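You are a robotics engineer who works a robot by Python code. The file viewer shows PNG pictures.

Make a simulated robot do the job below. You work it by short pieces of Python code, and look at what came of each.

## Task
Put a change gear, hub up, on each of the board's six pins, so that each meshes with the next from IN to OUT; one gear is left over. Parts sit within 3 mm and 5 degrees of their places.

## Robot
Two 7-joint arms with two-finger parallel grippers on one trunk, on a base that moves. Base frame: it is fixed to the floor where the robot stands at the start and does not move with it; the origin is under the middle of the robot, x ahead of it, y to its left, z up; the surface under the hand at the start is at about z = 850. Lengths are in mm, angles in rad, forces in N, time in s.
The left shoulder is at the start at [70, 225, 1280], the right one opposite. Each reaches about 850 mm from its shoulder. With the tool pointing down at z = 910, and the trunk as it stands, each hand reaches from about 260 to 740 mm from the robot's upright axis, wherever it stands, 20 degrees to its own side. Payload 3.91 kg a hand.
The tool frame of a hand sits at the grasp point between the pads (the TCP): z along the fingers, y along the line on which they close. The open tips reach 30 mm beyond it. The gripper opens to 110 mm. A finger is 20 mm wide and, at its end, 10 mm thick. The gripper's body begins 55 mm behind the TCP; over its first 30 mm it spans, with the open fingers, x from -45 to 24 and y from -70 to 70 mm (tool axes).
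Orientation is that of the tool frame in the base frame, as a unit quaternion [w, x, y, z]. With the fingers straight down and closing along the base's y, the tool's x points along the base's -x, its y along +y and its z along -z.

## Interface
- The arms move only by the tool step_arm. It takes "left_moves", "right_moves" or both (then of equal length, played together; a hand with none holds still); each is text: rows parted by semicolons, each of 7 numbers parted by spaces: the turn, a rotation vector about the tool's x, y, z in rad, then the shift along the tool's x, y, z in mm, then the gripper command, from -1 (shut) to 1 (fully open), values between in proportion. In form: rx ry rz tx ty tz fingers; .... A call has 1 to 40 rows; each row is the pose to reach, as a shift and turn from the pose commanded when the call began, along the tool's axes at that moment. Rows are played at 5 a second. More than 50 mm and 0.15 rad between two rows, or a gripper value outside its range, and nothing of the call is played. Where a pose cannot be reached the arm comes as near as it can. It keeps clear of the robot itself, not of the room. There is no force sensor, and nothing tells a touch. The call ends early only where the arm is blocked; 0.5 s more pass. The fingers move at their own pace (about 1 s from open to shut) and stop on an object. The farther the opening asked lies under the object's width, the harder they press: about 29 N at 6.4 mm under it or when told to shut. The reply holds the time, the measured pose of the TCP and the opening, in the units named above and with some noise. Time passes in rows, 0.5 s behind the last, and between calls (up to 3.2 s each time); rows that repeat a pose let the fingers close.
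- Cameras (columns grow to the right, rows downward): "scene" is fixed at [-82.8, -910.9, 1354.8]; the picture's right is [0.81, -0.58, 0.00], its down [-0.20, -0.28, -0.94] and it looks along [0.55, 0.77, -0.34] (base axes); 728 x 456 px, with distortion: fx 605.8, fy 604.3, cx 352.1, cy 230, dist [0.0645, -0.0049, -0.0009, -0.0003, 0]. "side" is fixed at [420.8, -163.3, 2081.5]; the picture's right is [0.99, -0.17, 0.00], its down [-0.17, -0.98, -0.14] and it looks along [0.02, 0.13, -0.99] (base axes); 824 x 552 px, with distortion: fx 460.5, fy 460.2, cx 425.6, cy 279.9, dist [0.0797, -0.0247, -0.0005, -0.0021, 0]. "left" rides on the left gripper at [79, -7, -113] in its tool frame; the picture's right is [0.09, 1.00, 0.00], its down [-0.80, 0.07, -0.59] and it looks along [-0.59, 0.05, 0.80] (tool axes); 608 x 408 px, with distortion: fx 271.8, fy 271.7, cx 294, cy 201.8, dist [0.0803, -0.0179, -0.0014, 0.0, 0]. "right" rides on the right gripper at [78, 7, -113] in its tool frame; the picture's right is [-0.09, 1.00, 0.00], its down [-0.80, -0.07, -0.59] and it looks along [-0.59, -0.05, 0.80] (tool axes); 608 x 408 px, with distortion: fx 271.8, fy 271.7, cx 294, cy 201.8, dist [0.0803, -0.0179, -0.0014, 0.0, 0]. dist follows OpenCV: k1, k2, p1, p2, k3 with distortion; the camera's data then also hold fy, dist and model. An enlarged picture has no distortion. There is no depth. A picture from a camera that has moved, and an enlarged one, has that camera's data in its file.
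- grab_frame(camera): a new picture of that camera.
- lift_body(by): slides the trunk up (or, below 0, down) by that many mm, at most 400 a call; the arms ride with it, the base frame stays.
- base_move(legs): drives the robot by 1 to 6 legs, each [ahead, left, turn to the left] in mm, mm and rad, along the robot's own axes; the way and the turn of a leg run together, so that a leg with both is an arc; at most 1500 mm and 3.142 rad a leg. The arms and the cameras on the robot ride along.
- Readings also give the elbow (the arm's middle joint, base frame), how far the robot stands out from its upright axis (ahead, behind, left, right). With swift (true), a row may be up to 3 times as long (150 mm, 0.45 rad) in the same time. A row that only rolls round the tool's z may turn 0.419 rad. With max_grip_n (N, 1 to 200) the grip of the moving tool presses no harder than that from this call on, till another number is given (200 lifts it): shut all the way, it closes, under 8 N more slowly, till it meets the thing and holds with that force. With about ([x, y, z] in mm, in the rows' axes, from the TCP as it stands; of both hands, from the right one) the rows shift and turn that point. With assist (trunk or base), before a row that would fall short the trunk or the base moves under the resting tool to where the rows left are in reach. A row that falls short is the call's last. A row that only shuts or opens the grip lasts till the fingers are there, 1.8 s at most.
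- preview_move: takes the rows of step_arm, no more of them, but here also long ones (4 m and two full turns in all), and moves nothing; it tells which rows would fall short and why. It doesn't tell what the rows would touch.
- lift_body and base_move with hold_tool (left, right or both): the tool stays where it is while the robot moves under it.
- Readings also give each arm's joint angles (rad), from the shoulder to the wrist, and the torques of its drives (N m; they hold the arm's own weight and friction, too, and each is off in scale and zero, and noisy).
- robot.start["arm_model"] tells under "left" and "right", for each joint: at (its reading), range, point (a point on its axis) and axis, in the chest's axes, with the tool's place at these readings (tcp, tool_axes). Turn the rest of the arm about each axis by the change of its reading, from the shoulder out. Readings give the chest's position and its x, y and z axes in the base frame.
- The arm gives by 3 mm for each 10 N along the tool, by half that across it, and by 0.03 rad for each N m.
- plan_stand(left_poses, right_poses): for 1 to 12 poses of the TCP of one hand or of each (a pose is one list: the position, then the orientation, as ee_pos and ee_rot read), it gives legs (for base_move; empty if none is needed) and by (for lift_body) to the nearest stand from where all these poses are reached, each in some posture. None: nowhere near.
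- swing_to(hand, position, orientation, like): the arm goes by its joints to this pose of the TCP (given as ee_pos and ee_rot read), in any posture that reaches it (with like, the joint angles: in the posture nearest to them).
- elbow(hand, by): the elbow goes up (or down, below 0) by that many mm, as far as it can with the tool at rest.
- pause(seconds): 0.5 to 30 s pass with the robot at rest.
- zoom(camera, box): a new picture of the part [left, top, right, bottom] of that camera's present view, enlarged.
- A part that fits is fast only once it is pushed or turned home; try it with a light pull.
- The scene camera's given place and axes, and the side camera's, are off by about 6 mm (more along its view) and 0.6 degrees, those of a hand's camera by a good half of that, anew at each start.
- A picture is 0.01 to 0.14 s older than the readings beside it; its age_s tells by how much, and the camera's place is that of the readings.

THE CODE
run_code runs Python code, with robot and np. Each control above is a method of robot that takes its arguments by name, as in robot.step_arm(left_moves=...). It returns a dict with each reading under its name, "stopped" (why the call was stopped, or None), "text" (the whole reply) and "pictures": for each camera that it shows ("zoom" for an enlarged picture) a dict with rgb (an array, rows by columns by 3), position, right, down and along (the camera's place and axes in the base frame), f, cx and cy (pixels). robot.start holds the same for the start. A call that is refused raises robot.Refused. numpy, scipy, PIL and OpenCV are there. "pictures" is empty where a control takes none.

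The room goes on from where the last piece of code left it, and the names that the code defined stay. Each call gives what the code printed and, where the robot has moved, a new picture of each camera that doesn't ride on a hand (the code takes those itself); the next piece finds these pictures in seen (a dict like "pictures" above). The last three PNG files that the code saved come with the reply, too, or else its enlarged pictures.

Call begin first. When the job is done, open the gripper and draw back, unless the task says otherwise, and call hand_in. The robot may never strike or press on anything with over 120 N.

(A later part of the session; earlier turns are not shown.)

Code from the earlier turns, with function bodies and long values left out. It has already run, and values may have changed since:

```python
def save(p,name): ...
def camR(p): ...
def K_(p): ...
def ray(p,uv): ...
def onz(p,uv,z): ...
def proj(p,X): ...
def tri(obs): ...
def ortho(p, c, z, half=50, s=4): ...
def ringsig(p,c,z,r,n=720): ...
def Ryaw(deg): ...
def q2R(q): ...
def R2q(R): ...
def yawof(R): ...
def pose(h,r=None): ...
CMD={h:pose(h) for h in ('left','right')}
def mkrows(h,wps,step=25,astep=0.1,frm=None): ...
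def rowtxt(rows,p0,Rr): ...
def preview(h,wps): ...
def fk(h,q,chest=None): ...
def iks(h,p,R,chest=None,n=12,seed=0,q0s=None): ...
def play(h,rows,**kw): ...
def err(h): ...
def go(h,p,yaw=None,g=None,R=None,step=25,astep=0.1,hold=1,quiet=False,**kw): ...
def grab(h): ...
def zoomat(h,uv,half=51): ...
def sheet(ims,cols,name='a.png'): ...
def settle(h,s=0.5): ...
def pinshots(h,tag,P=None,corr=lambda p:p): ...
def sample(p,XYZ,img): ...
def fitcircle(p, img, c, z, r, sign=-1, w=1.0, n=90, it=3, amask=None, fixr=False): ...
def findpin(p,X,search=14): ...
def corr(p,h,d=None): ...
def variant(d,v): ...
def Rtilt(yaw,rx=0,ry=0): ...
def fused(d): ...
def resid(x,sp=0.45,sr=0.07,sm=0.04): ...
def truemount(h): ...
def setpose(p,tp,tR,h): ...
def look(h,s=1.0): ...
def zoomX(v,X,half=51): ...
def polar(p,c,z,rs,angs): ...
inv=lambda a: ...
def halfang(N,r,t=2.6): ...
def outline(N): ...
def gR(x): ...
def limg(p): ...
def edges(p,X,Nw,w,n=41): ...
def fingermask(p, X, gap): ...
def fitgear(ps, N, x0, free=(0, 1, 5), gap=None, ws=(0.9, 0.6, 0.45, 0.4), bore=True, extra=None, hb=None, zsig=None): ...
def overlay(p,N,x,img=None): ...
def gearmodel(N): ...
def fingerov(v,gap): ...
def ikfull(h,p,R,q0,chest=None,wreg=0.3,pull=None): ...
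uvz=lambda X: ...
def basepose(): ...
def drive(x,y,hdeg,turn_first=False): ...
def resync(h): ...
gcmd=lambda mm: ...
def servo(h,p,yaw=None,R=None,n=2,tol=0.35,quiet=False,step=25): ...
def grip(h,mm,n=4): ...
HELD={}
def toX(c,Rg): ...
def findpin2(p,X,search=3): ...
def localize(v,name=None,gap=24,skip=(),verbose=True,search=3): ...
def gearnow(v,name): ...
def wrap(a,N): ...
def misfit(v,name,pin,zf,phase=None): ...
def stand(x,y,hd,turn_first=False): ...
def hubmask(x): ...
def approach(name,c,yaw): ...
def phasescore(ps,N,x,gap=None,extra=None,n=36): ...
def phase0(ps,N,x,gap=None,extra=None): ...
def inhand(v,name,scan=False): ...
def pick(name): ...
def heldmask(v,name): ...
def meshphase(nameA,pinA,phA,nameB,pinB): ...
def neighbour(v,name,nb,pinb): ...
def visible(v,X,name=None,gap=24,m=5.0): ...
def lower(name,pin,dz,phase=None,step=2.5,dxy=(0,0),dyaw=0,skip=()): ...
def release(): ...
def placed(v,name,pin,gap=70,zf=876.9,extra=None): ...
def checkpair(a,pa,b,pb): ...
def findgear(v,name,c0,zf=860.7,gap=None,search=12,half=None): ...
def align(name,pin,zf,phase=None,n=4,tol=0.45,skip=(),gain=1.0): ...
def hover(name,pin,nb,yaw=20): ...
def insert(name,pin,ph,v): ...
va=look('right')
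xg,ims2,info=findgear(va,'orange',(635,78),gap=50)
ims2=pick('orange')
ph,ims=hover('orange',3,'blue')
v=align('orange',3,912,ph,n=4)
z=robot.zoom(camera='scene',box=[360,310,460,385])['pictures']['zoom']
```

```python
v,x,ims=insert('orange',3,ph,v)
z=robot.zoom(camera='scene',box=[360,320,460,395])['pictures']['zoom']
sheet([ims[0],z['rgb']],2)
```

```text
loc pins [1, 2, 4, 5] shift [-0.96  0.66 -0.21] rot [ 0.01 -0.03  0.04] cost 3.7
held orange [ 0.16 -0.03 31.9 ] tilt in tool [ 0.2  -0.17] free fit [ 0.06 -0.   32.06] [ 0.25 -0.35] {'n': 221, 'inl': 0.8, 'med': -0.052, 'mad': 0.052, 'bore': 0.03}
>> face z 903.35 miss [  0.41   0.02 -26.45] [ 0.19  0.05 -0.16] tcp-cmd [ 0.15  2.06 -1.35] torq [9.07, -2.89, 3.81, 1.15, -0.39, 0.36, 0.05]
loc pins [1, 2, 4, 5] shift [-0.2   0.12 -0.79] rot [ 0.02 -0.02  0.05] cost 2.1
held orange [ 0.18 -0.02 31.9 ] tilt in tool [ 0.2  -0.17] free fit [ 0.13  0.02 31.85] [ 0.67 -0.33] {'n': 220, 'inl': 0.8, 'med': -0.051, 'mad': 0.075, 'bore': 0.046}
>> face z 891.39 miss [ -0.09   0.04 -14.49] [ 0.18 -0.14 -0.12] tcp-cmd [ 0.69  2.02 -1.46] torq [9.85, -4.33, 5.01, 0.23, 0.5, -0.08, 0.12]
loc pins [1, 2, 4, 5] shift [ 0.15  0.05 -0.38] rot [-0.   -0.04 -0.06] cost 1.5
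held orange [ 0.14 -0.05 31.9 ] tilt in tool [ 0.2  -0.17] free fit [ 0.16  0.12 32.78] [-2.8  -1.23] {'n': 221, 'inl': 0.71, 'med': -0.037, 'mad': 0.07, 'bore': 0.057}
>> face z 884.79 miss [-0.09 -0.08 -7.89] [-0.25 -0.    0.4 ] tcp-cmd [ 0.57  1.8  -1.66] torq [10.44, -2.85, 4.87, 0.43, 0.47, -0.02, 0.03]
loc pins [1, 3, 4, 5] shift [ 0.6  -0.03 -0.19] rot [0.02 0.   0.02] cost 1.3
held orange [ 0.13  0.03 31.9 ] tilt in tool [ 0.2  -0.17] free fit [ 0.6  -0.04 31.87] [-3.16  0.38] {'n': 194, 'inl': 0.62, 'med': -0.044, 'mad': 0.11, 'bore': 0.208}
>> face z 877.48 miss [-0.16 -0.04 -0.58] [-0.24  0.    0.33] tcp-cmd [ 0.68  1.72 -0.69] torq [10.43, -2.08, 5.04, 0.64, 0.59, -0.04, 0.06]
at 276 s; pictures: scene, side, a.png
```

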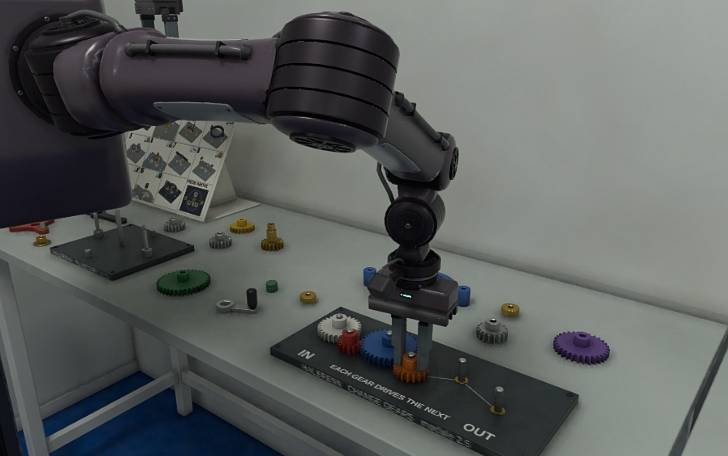

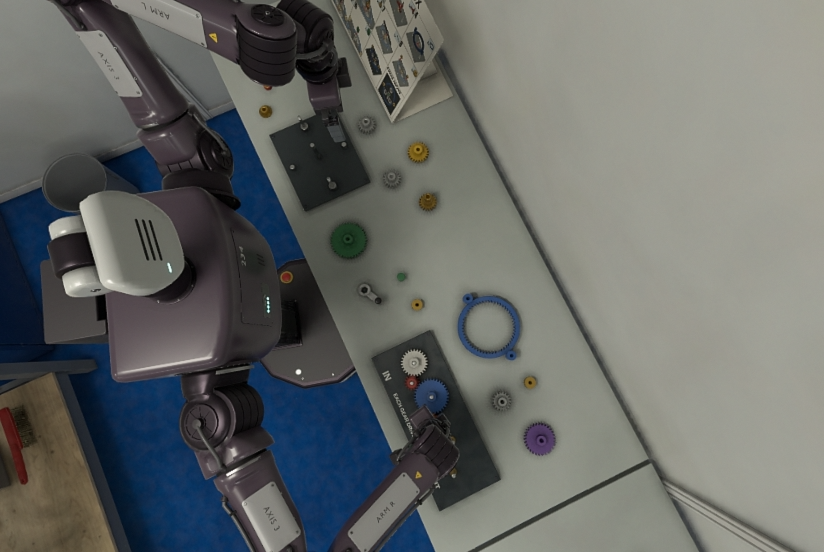

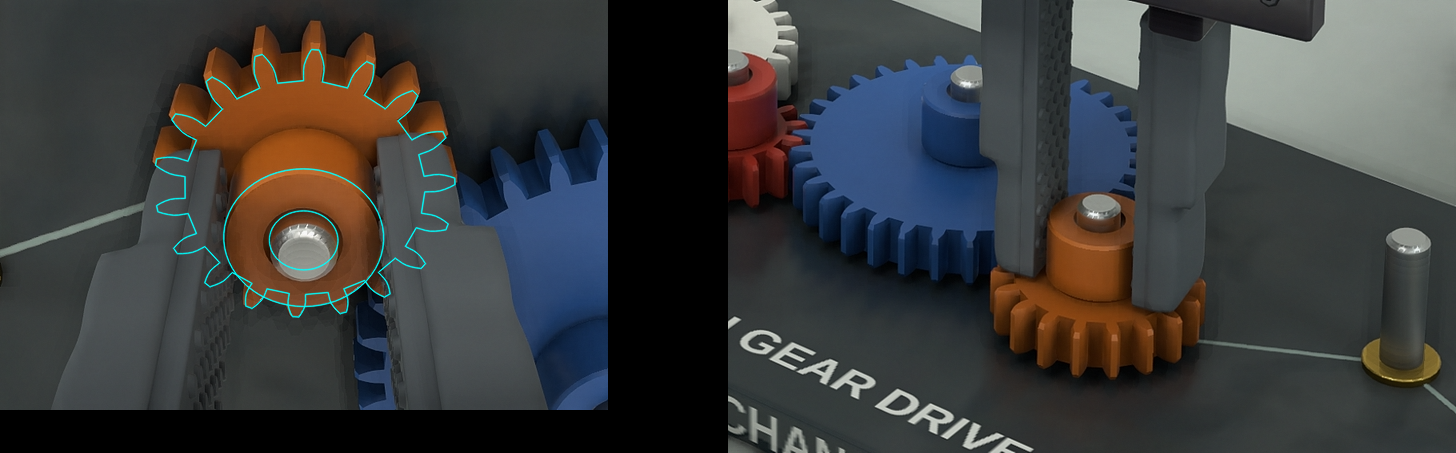

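```python
release();ims=checkpair('blue',2,'orange',3)
go('right',(400,-200,1040),20,g=gcmd(50),quiet=True)
stand(-45,150,16)
t=preview('right',[((270,141,1030),Ryaw(40),0),((265,141,975),Ryaw(40),0),((262,141,893),Ryaw(40),0)]);print(t)
sheet(ims,2)
```

```text
gap 32.9
loc pins [1, 2, 3, 4, 5] shift [-0.28  0.46  0.87] rot [-0.    0.01  0.05] cost 2.7
placed blue off [0.03 0.07] free z 877.15 phase -1.52 {'n': 456, 'inl': 0.91, 'med': -0.003, 'mad': 0.058}
placed orange off [0.17 0.05] free z 876.78 phase -1.63 {'n': 369, 'inl': 0.87, 'med': -0.036, 'mad': 0.068}
mesh offset mm -0.14960526716332323
base None [-38.2, 149.8, 0.286]
left [ 187.   529.7 1280.3] err (array([-6.12, -0.79, -1.27]), array([-0.02,  0.11,  0.12]))
right [ 399.8   72.4 1040. ] err (array([-7.6 ,  1.49,  0.  ]), array([ 0.62, -0.04, -0.08]))
every row is in reach
at 287 s; pictures: scene, side, a.png
```

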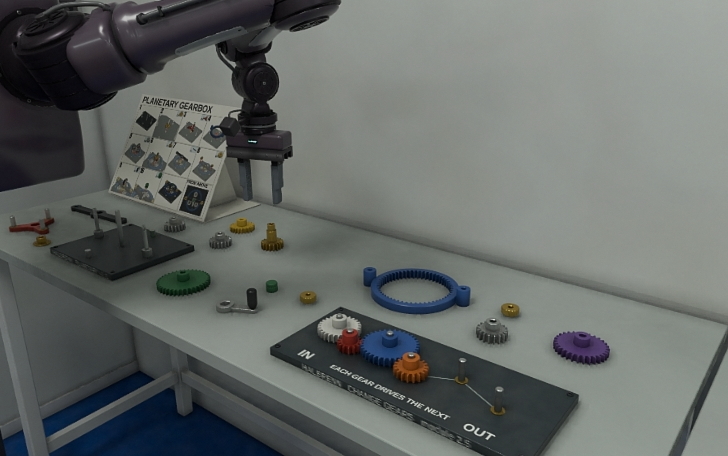

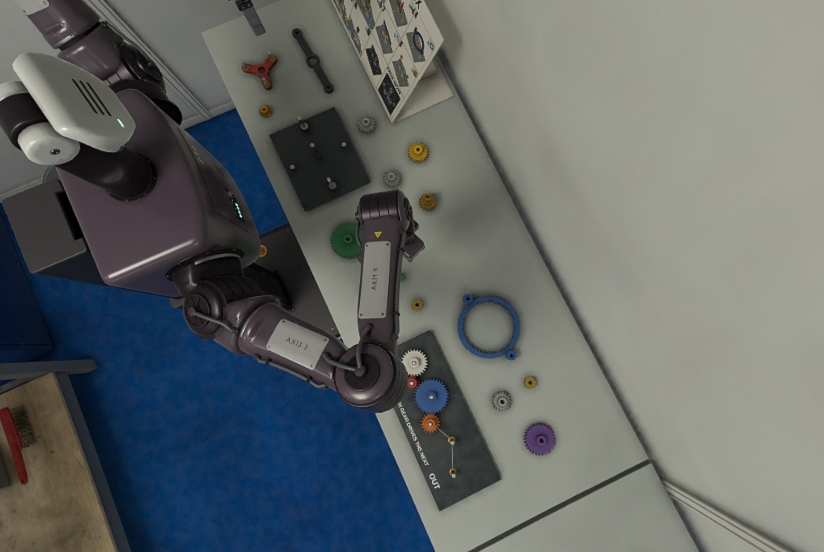

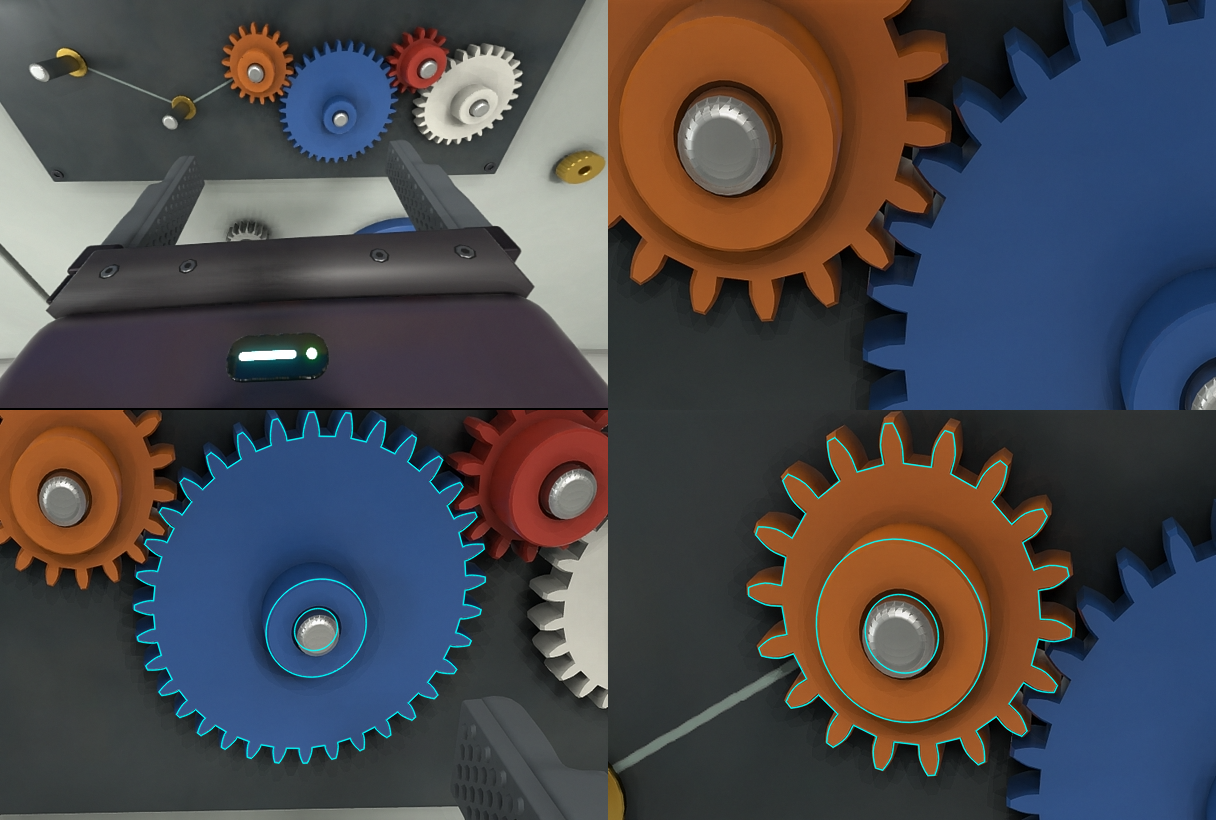

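```python
go('right',(280,135,1010),40,quiet=True);go('right',(265,141,970),40)
va=look('right');xg,ims2,info=findgear(va,'green',(262,143),gap=50)
sheet([va['rgb']]+ims2,3)
```

```text
right at [266.8 139.7 967.9] err [ 1.8 -1.3 -2.1] [ 0.54  0.2  -0.01] gap 49.4 q [ 1.83  0.52 -2.04  2.34 -1.16 -0.07  2.91]
green [258.24 143.03 860.7 ] phase 0.89 {'n': 573, 'inl': 0.8, 'med': -0.044, 'mad': 0.067, 'bore': 0.032} free z 860.63
at 292 s; pictures: scene, side, a.png
```

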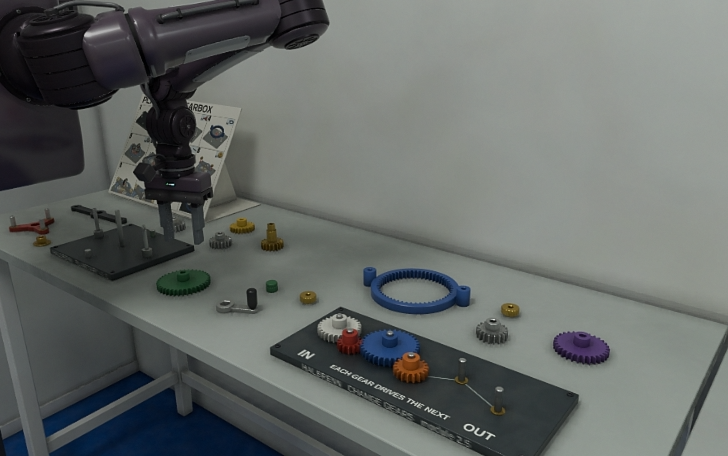

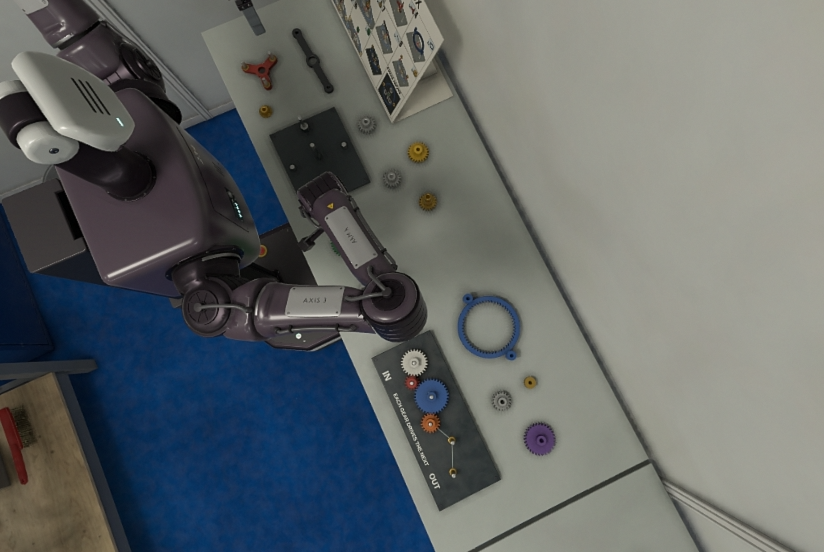

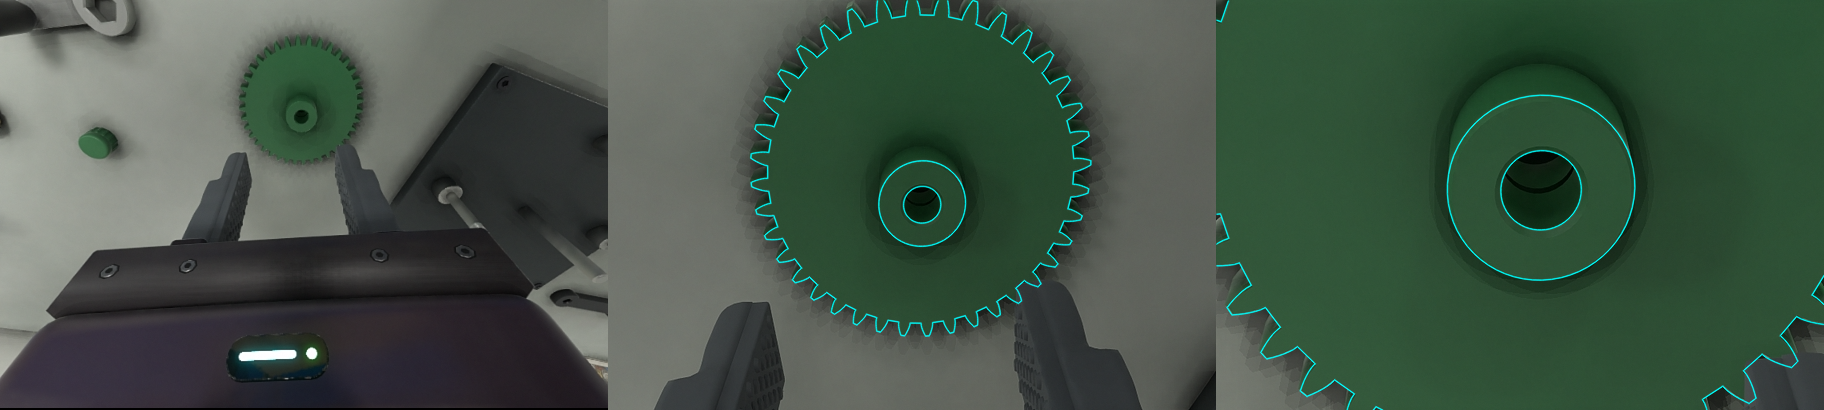

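```python
go('right',(xg[0],xg[1],960),55,quiet=True)
ims=approach('green',xg,55);ims2=pick('green');sheet(ims+ims2,3)
```

```text
servo [259.44 142.98 914.5 ] miss [-1.18  0.07  0.5 ] [-0.48  0.07  0.03] it 1 q [ 1.71  0.45 -2.15  2.26 -1.07 -0.22  2.62]
green [258.84 143.64 860.7 ] phase 0.88 {'n': 435, 'inl': 0.82, 'med': -0.04, 'mad': 0.069, 'bore': 0.049} free z 860.06
green [258.65 143.53 860.7 ] phase 0.9 {'n': 407, 'inl': 0.83, 'med': -0.045, 'mad': 0.069, 'bore': 0.052} free z 861.09
in tool [-0.61  1.05 33.1 ] tilt [0.27 0.02 0.01]
green [258.27 143.13 860.7 ] phase 0.93 {'n': 413, 'inl': 0.81, 'med': -0.045, 'mad': 0.074, 'bore': 0.06} free z 860.7
in tool [ 0.35 -0.37 32.45] tilt [ 0.33  0.   -0.  ]
gap 28.9
gap 23.2
held green [ 0.51 -0.04 32.58] tilt in tool [-0.2  -0.14] free fit [ 0.51 -0.04 32.58] [-0.2  -0.14] {'n': 633, 'inl': 0.85, 'med': -0.043, 'mad': 0.064, 'bore': 0.034}
at 304 s; pictures: scene, side, a.png
```

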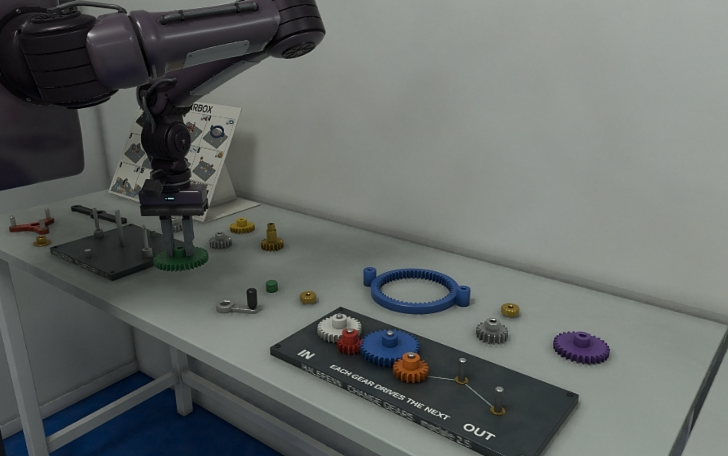

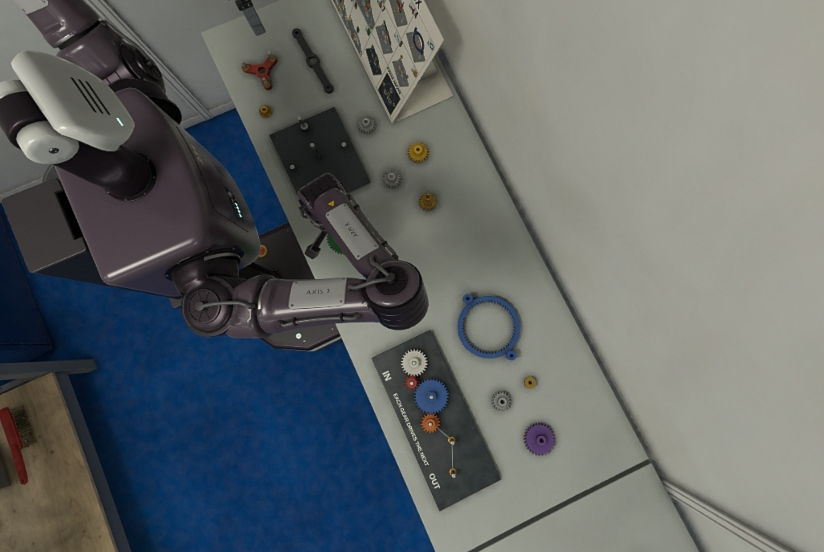

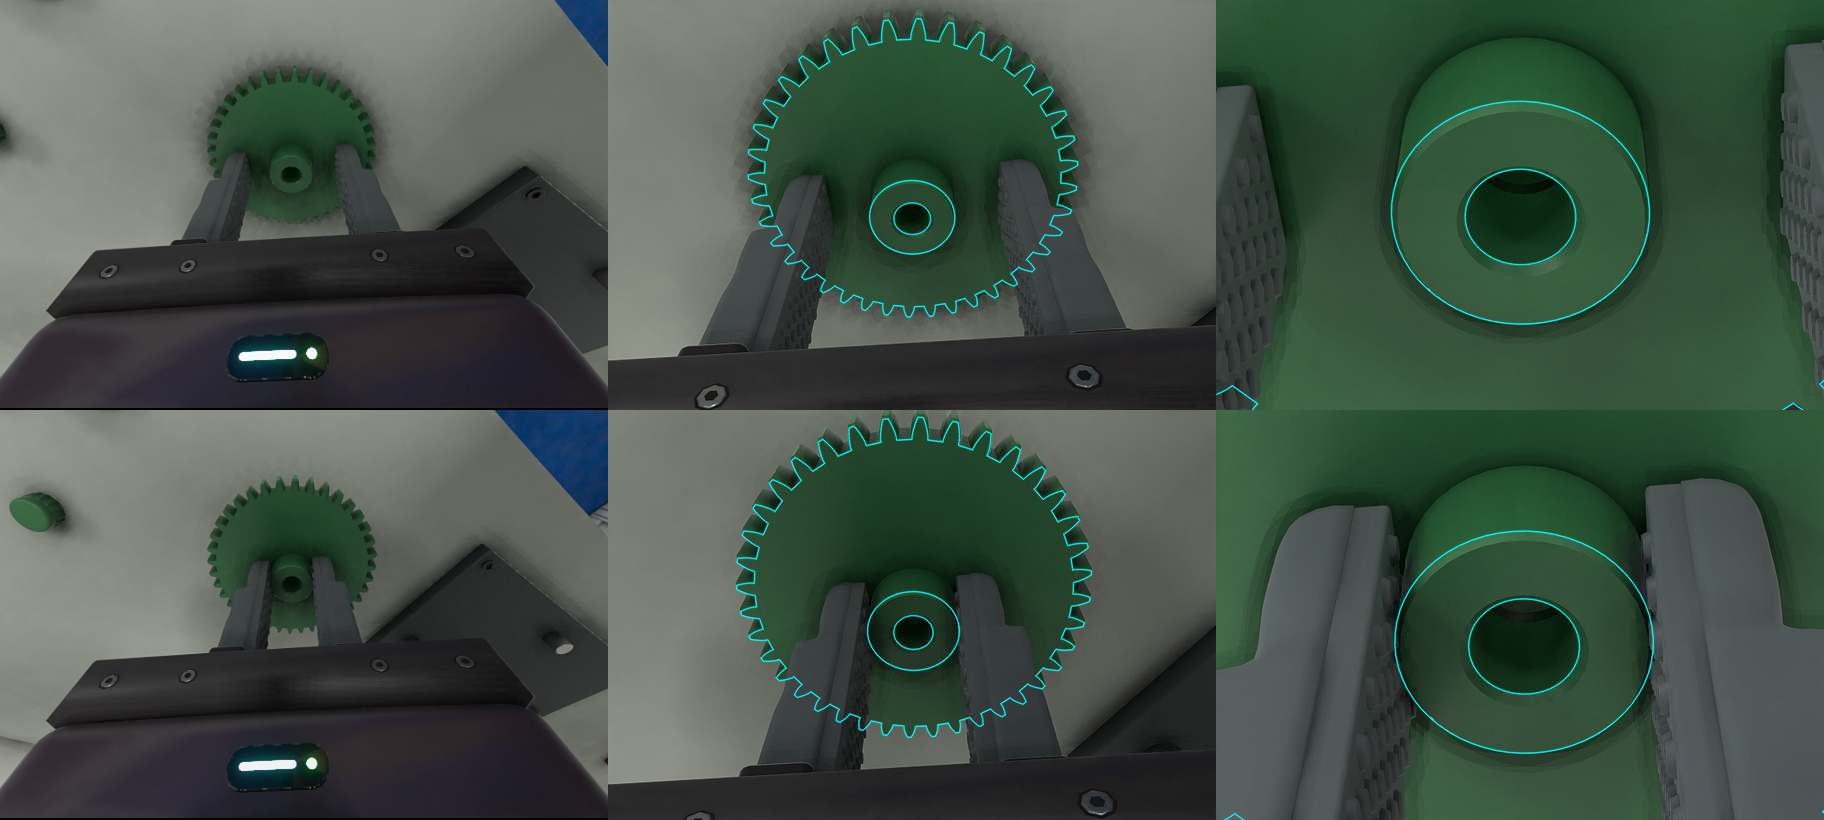

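```python
go('right',CMD['right'][0]+[10,-5,70],quiet=True);go('right',(400,72,1030),40,quiet=True)
stand(0,0,0,turn_first=True)
ph,ims=hover('green',4,'orange')
v=align('green',4,917,ph,n=1);v=align('green',4,912,ph,n=4)
z=robot.zoom(camera='scene',box=[395,315,515,400])['pictures']['zoom']
sheet(ims+[v['rgb'],z['rgb']],2)
```

```text
base None [-2.8, 0.9, 0.003]
left [ 321.7  299.6 1281.2] err (array([ 1.39, -1.62,  0.01]), array([ 0.  ,  0.  , -0.01]))
right [ 400.7 -201.  1028.9] err (array([ 5.03, -3.82, -1.1 ]), array([ 0.7 , -0.56, -0.08]))
loc pins [1, 2, 3, 5] shift [0.34 0.06 0.2 ] rot [-0.02 -0.01  0.06] cost 1.1
held green [ 0.53 -0.05 32.51] tilt in tool [-0.22 -0.08] free fit [ 0.53 -0.05 32.51] [-0.22 -0.08] {'n': 647, 'inl': 0.89, 'med': -0.034, 'mad': 0.053, 'bore': 0.03}
placed orange off [0.19 0.  ] free z 876.91 phase -1.65 {'n': 358, 'inl': 0.97, 'med': -0.031, 'mad': 0.046}
   phase change since last -0.02085571693212907
need turn -2.6277349106217094
loc pins [1, 2, 3, 5] shift [0.31 0.05 0.18] rot [-0.02 -0.01  0.06] cost 1.0
  miss [-14.23   4.23 -33.39] [-0.84  0.16 -2.62]
loc pins [2, 3, 5] shift [-0.   -0.18  0.44] rot [0.02 0.   0.01] cost 0.7
  miss [ 0.03  0.57 -0.36] [ 0.18 -0.21  0.08]
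loc pins [2, 3, 5] shift [-0.02 -0.15  0.41] rot [0.02 0.   0.01] cost 0.6
  miss [ 0.04  0.53 -5.38] [ 0.18 -0.21  0.07]
loc pins [2, 3, 5] shift [ 0.03 -0.81  0.02] rot [-0.02  0.   -0.02] cost 1.5
  miss [ 0.27 -1.11 -0.19] [-0.04  0.38  0.07]
loc pins [2, 3, 5] shift [-0.2   0.36  0.89] rot [ 0.03  0.01 -0.03] cost 2.3
  miss [-0.66 -0.59  0.35] [-0.32 -0.02  0.08]
loc pins [2, 3, 5] shift [-0.07 -0.72  0.36] rot [ 0.01  0.   -0.01] cost 1.4
  miss [ 0.2  -0.06  0.02] [0.36 0.02 0.09]
loc pins [2, 3, 5] shift [-0.08 -0.51 -0.22] rot [ 0.03 -0.   -0.  ] cost 1.2
  miss [-0.1  -0.01 -0.63] [0.39 0.03 0.09]
at 326 s; pictures: scene, side, a.png
```

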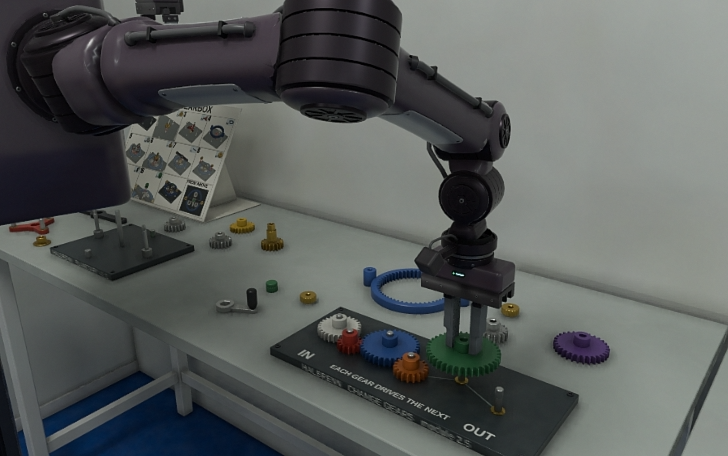

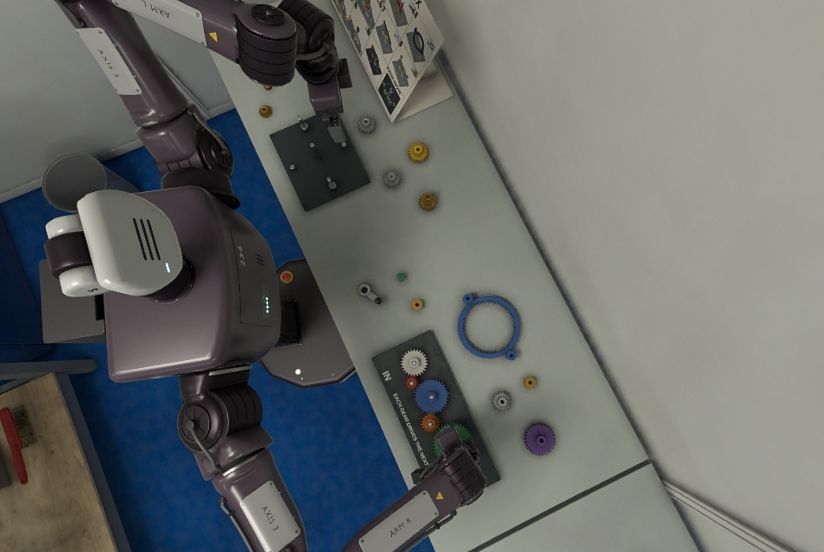

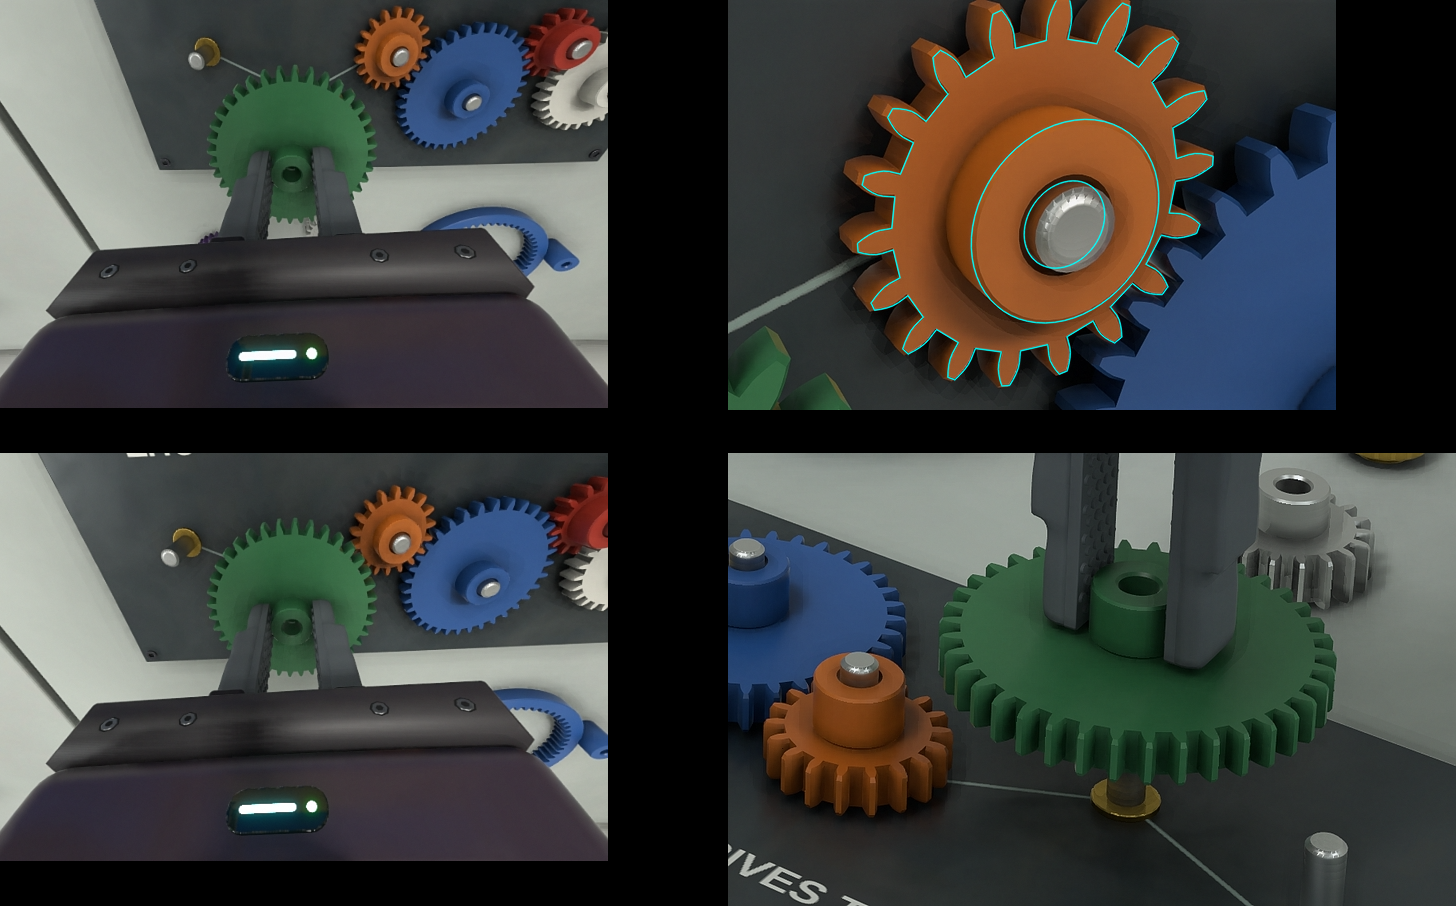

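```python
v,x,ims=insert('green',4,ph,v)
z=robot.zoom(camera='scene',box=[395,325,515,410])['pictures']['zoom']
sheet([ims[0],z['rgb']],2)
```

```text
loc pins [2, 3, 5] shift [-0.14 -0.38  0.37] rot [0. 0. 0.] cost 0.6
held green [ 0.53 -0.06 32.52] tilt in tool [-0.22 -0.12] free fit [ 0.53 -0.06 32.52] [-0.22 -0.12] {'n': 648, 'inl': 0.88, 'med': -0.034, 'mad': 0.058, 'bore': 0.042}
>> face z 902.5 miss [  0.24  -0.23 -25.6 ] [-0.07  0.24  0.09] tcp-cmd [-0.86  1.21 -1.69] torq [11.75, -3.85, 5.55, -0.31, 0.23, 0.15, 0.09]
loc pins [2, 3, 5] shift [-0.56 -0.47 -0.12] rot [-0.01  0.   -0.  ] cost 1.1
held green [ 0.53 -0.05 32.5 ] tilt in tool [-0.25 -0.1 ] free fit [ 0.53 -0.05 32.5 ] [-0.25 -0.1 ] {'n': 648, 'inl': 0.9, 'med': -0.031, 'mad': 0.055, 'bore': 0.041}
>> face z 891.4 miss [  0.05  -0.13 -14.5 ] [ 0.02 -0.2   0.09] tcp-cmd [-0.4   1.22 -1.81] torq [12.42, -4.86, 5.94, -0.41, 1.07, 0.06, 0.06]
loc pins [2, 3, 5] shift [-0.16  0.47  0.34] rot [-0.03  0.    0.01] cost 1.1
held green [ 0.53 -0.06 32.49] tilt in tool [-0.16 -0.08] free fit [ 0.53 -0.06 32.49] [-0.16 -0.08] {'n': 648, 'inl': 0.82, 'med': -0.034, 'mad': 0.062, 'bore': 0.053}
>> face z 884.65 miss [-0.01 -0.13 -7.75] [ 0.01 -0.03  0.1 ] tcp-cmd [-0.46  1.27 -2.17] torq [12.26, -4.56, 5.54, -0.24, 1.08, 0.07, 0.11]
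loc pins [3, 4, 5] shift [-0.16  0.18 -0.13] rot [ 0.    0.   -0.01] cost 0.2
held green [ 0.56 -0.1  32.43] tilt in tool [-0.18 -0.16] free fit [ 0.56 -0.1  32.43] [-0.18 -0.16] {'n': 604, 'inl': 0.79, 'med': -0.032, 'mad': 0.072, 'bore': 0.185}
>> face z 876.97 miss [ 0.11 -0.14 -0.07] [0.02 0.03 0.12] tcp-cmd [-0.63  1.4  -1.77] torq [11.41, -4.45, 5.37, 0.51, 1.05, 0.5, 0.07]
at 333 s; pictures: scene, side, a.png
```

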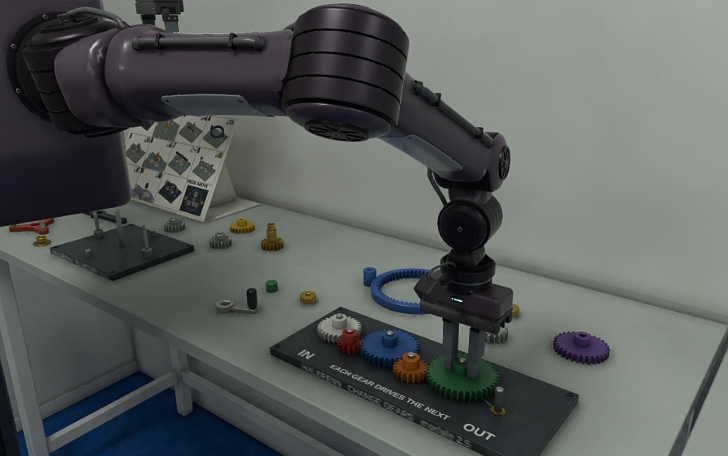

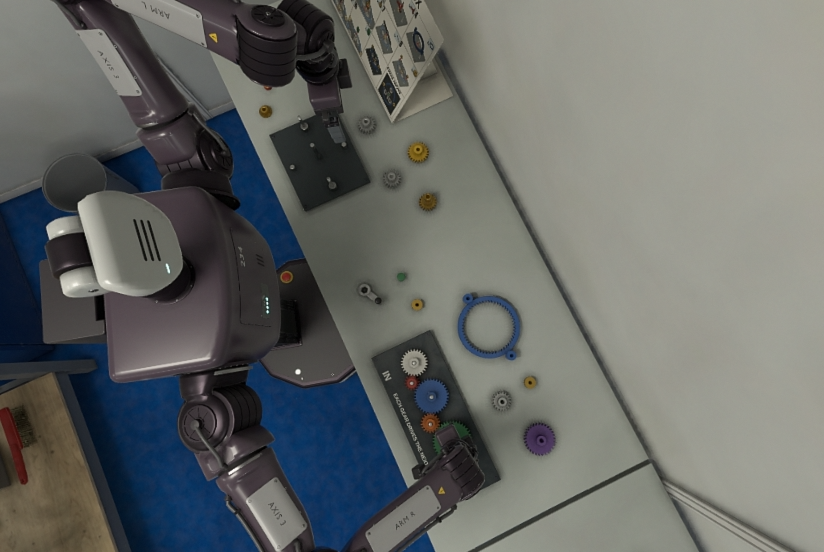

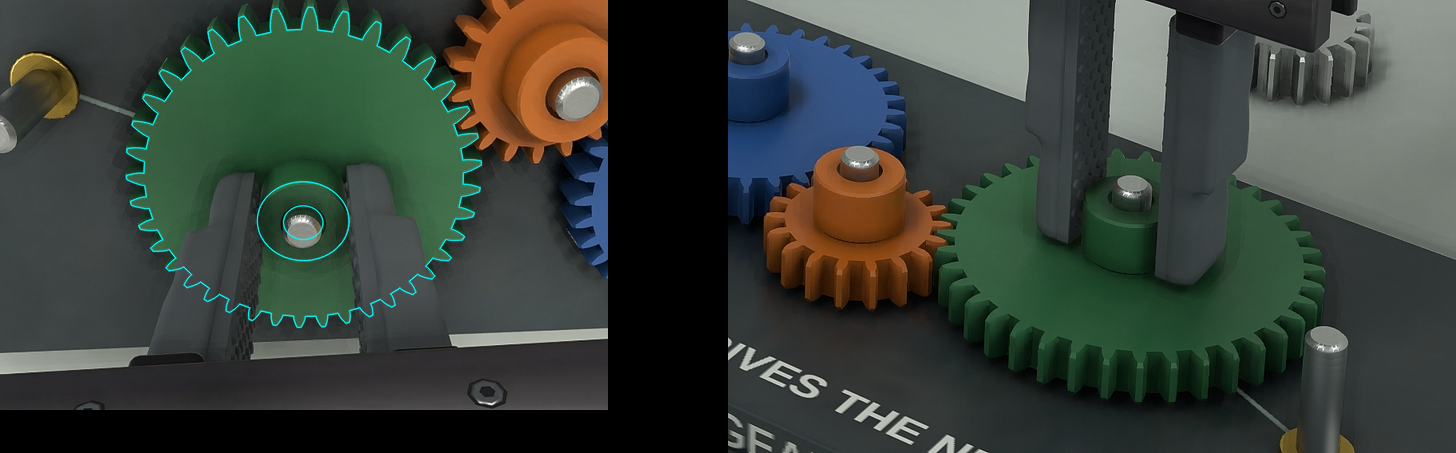

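```python
release();ims=checkpair('orange',3,'green',4)
go('right',(430,-200,1060),10,g=gcmd(50),quiet=True)
stand(44,169,30)
t=preview('right',[((490,320,1000),Ryaw(38),0),((486,361,965),Ryaw(38),0),((486,361,893),Ryaw(38),0)]);print(t)
assert 'every row' in t
go('right',(490,320,1000),38,quiet=True);go('right',(486,358,965),38)
va=look('right');xg,ims2,info=findgear(va,'yellow',(485,361),gap=50)
sheet(ims+[va['rgb'],ims2[0]],3)
```

```text
gap 33.0
loc pins [1, 2, 3, 4, 5] shift [ 0.17 -0.51 -0.06] rot [ 0.    0.01 -0.04] cost 1.0
placed orange off [0.16 0.05] free z 876.66 phase -1.69 {'n': 375, 'inl': 0.95, 'med': -0.057, 'mad': 0.067}
placed green off [-0.01  0.21] free z 877.24 phase 1.2 {'n': 456, 'inl': 0.87, 'med': 0.004, 'mad': 0.068}
mesh offset mm -0.1681189745142114
base None [41.6, 168.3, 0.528]
left [ 172.6  589.6 1280.2] err (array([ 1.02, -0.2 , -1.28]), array([-0.14,  0.08,  0.01]))
right [ 517.6  212.2 1060. ] err (array([ 0.9 , -1.23,  0.  ]), array([ 0.62, -0.02,  0.04]))
every row is in reach
right at [486.8 359.1 965.3] err [0.8 1.1 0.3] [ 0.58 -0.28  0.07] gap 50.2 q [ 1.8   0.3  -2.06  1.63 -1.13  0.19  2.75]
yellow [484.14 359.67 860.7 ] phase -2.84 {'n': 554, 'inl': 0.86, 'med': -0.026, 'mad': 0.05, 'bore': 0.036} free z 860.83
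at 351 s; pictures: scene, side, a.png
```

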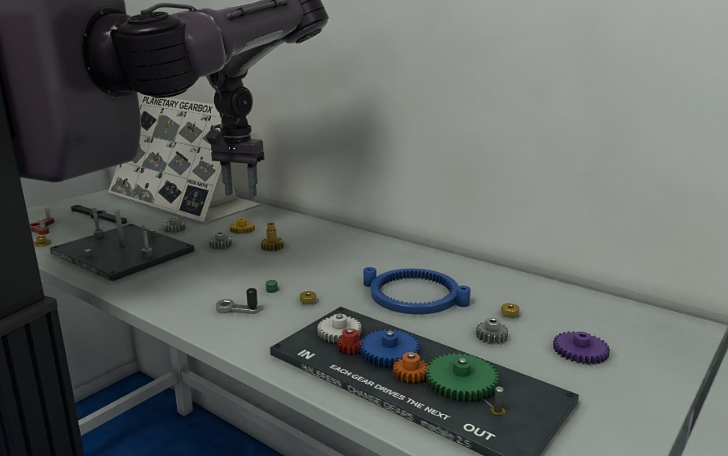

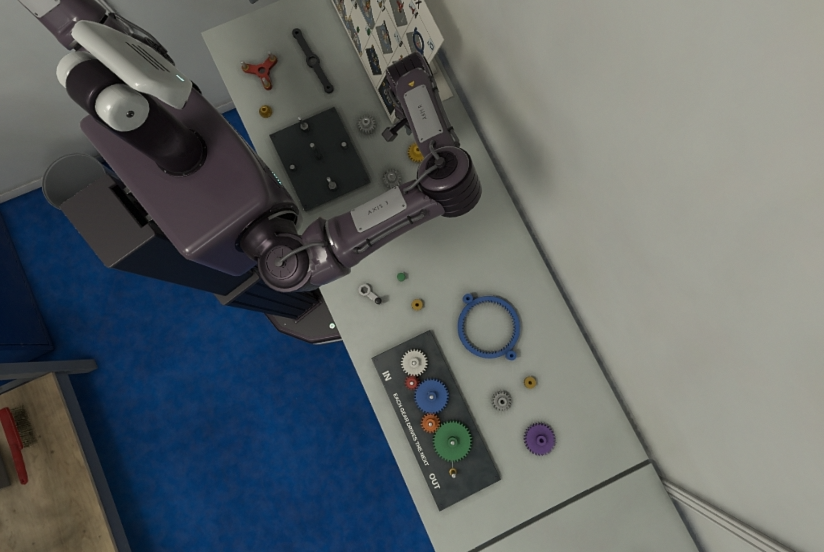

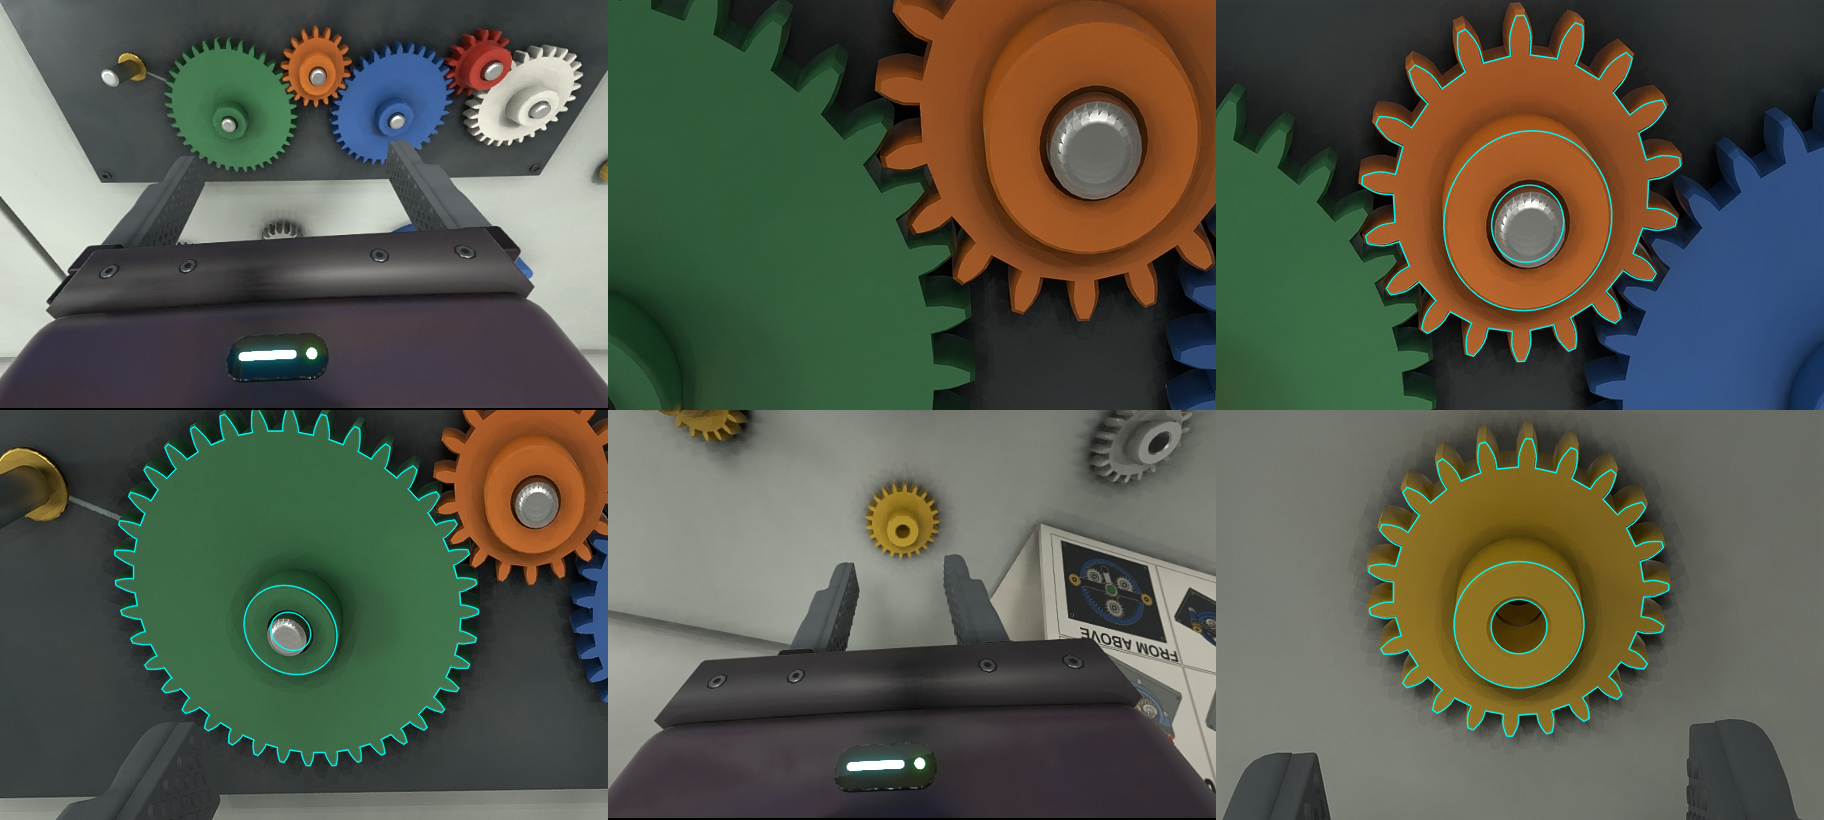

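```python
ims=approach('yellow',xg,35);ims2=pick('yellow');sheet(ims+ims2,3)
```

```text
servo [484.98 358.57 915.84] miss [-0.85  1.08 -0.84] [-0.32 -0.13  0.2 ] it 1 q [ 1.69  0.27 -2.08  1.56 -1.08  0.12  2.78]
yellow [484.07 358.81 860.7 ] phase -2.83 {'n': 522, 'inl': 0.86, 'med': -0.058, 'mad': 0.054, 'bore': 0.022} free z 861.06
yellow [483.4  359.88 860.7 ] phase -2.65 {'n': 442, 'inl': 0.82, 'med': -0.075, 'mad': 0.059, 'bore': 0.028} free z 860.93
in tool [-0.42 -1.11 31.67] tilt [0.1  0.26 0.2 ]
yellow [483.82 360.36 860.7 ] phase -2.59 {'n': 437, 'inl': 0.82, 'med': -0.072, 'mad': 0.059, 'bore': 0.027} free z 861.07
in tool [ 0.37  0.2  32.17] tilt [-0.1  -0.18 -0.34]
gap 29.4
gap 23.1
held yellow [ 0.51 -0.05 32.17] tilt in tool [0.09 0.18] free fit [ 0.06 -0.07 32.92] [0.14 0.09] {'n': 621, 'inl': 0.77, 'med': -0.087, 'mad': 0.063, 'bore': 0.024}
at 362 s; pictures: scene, side, a.png
```

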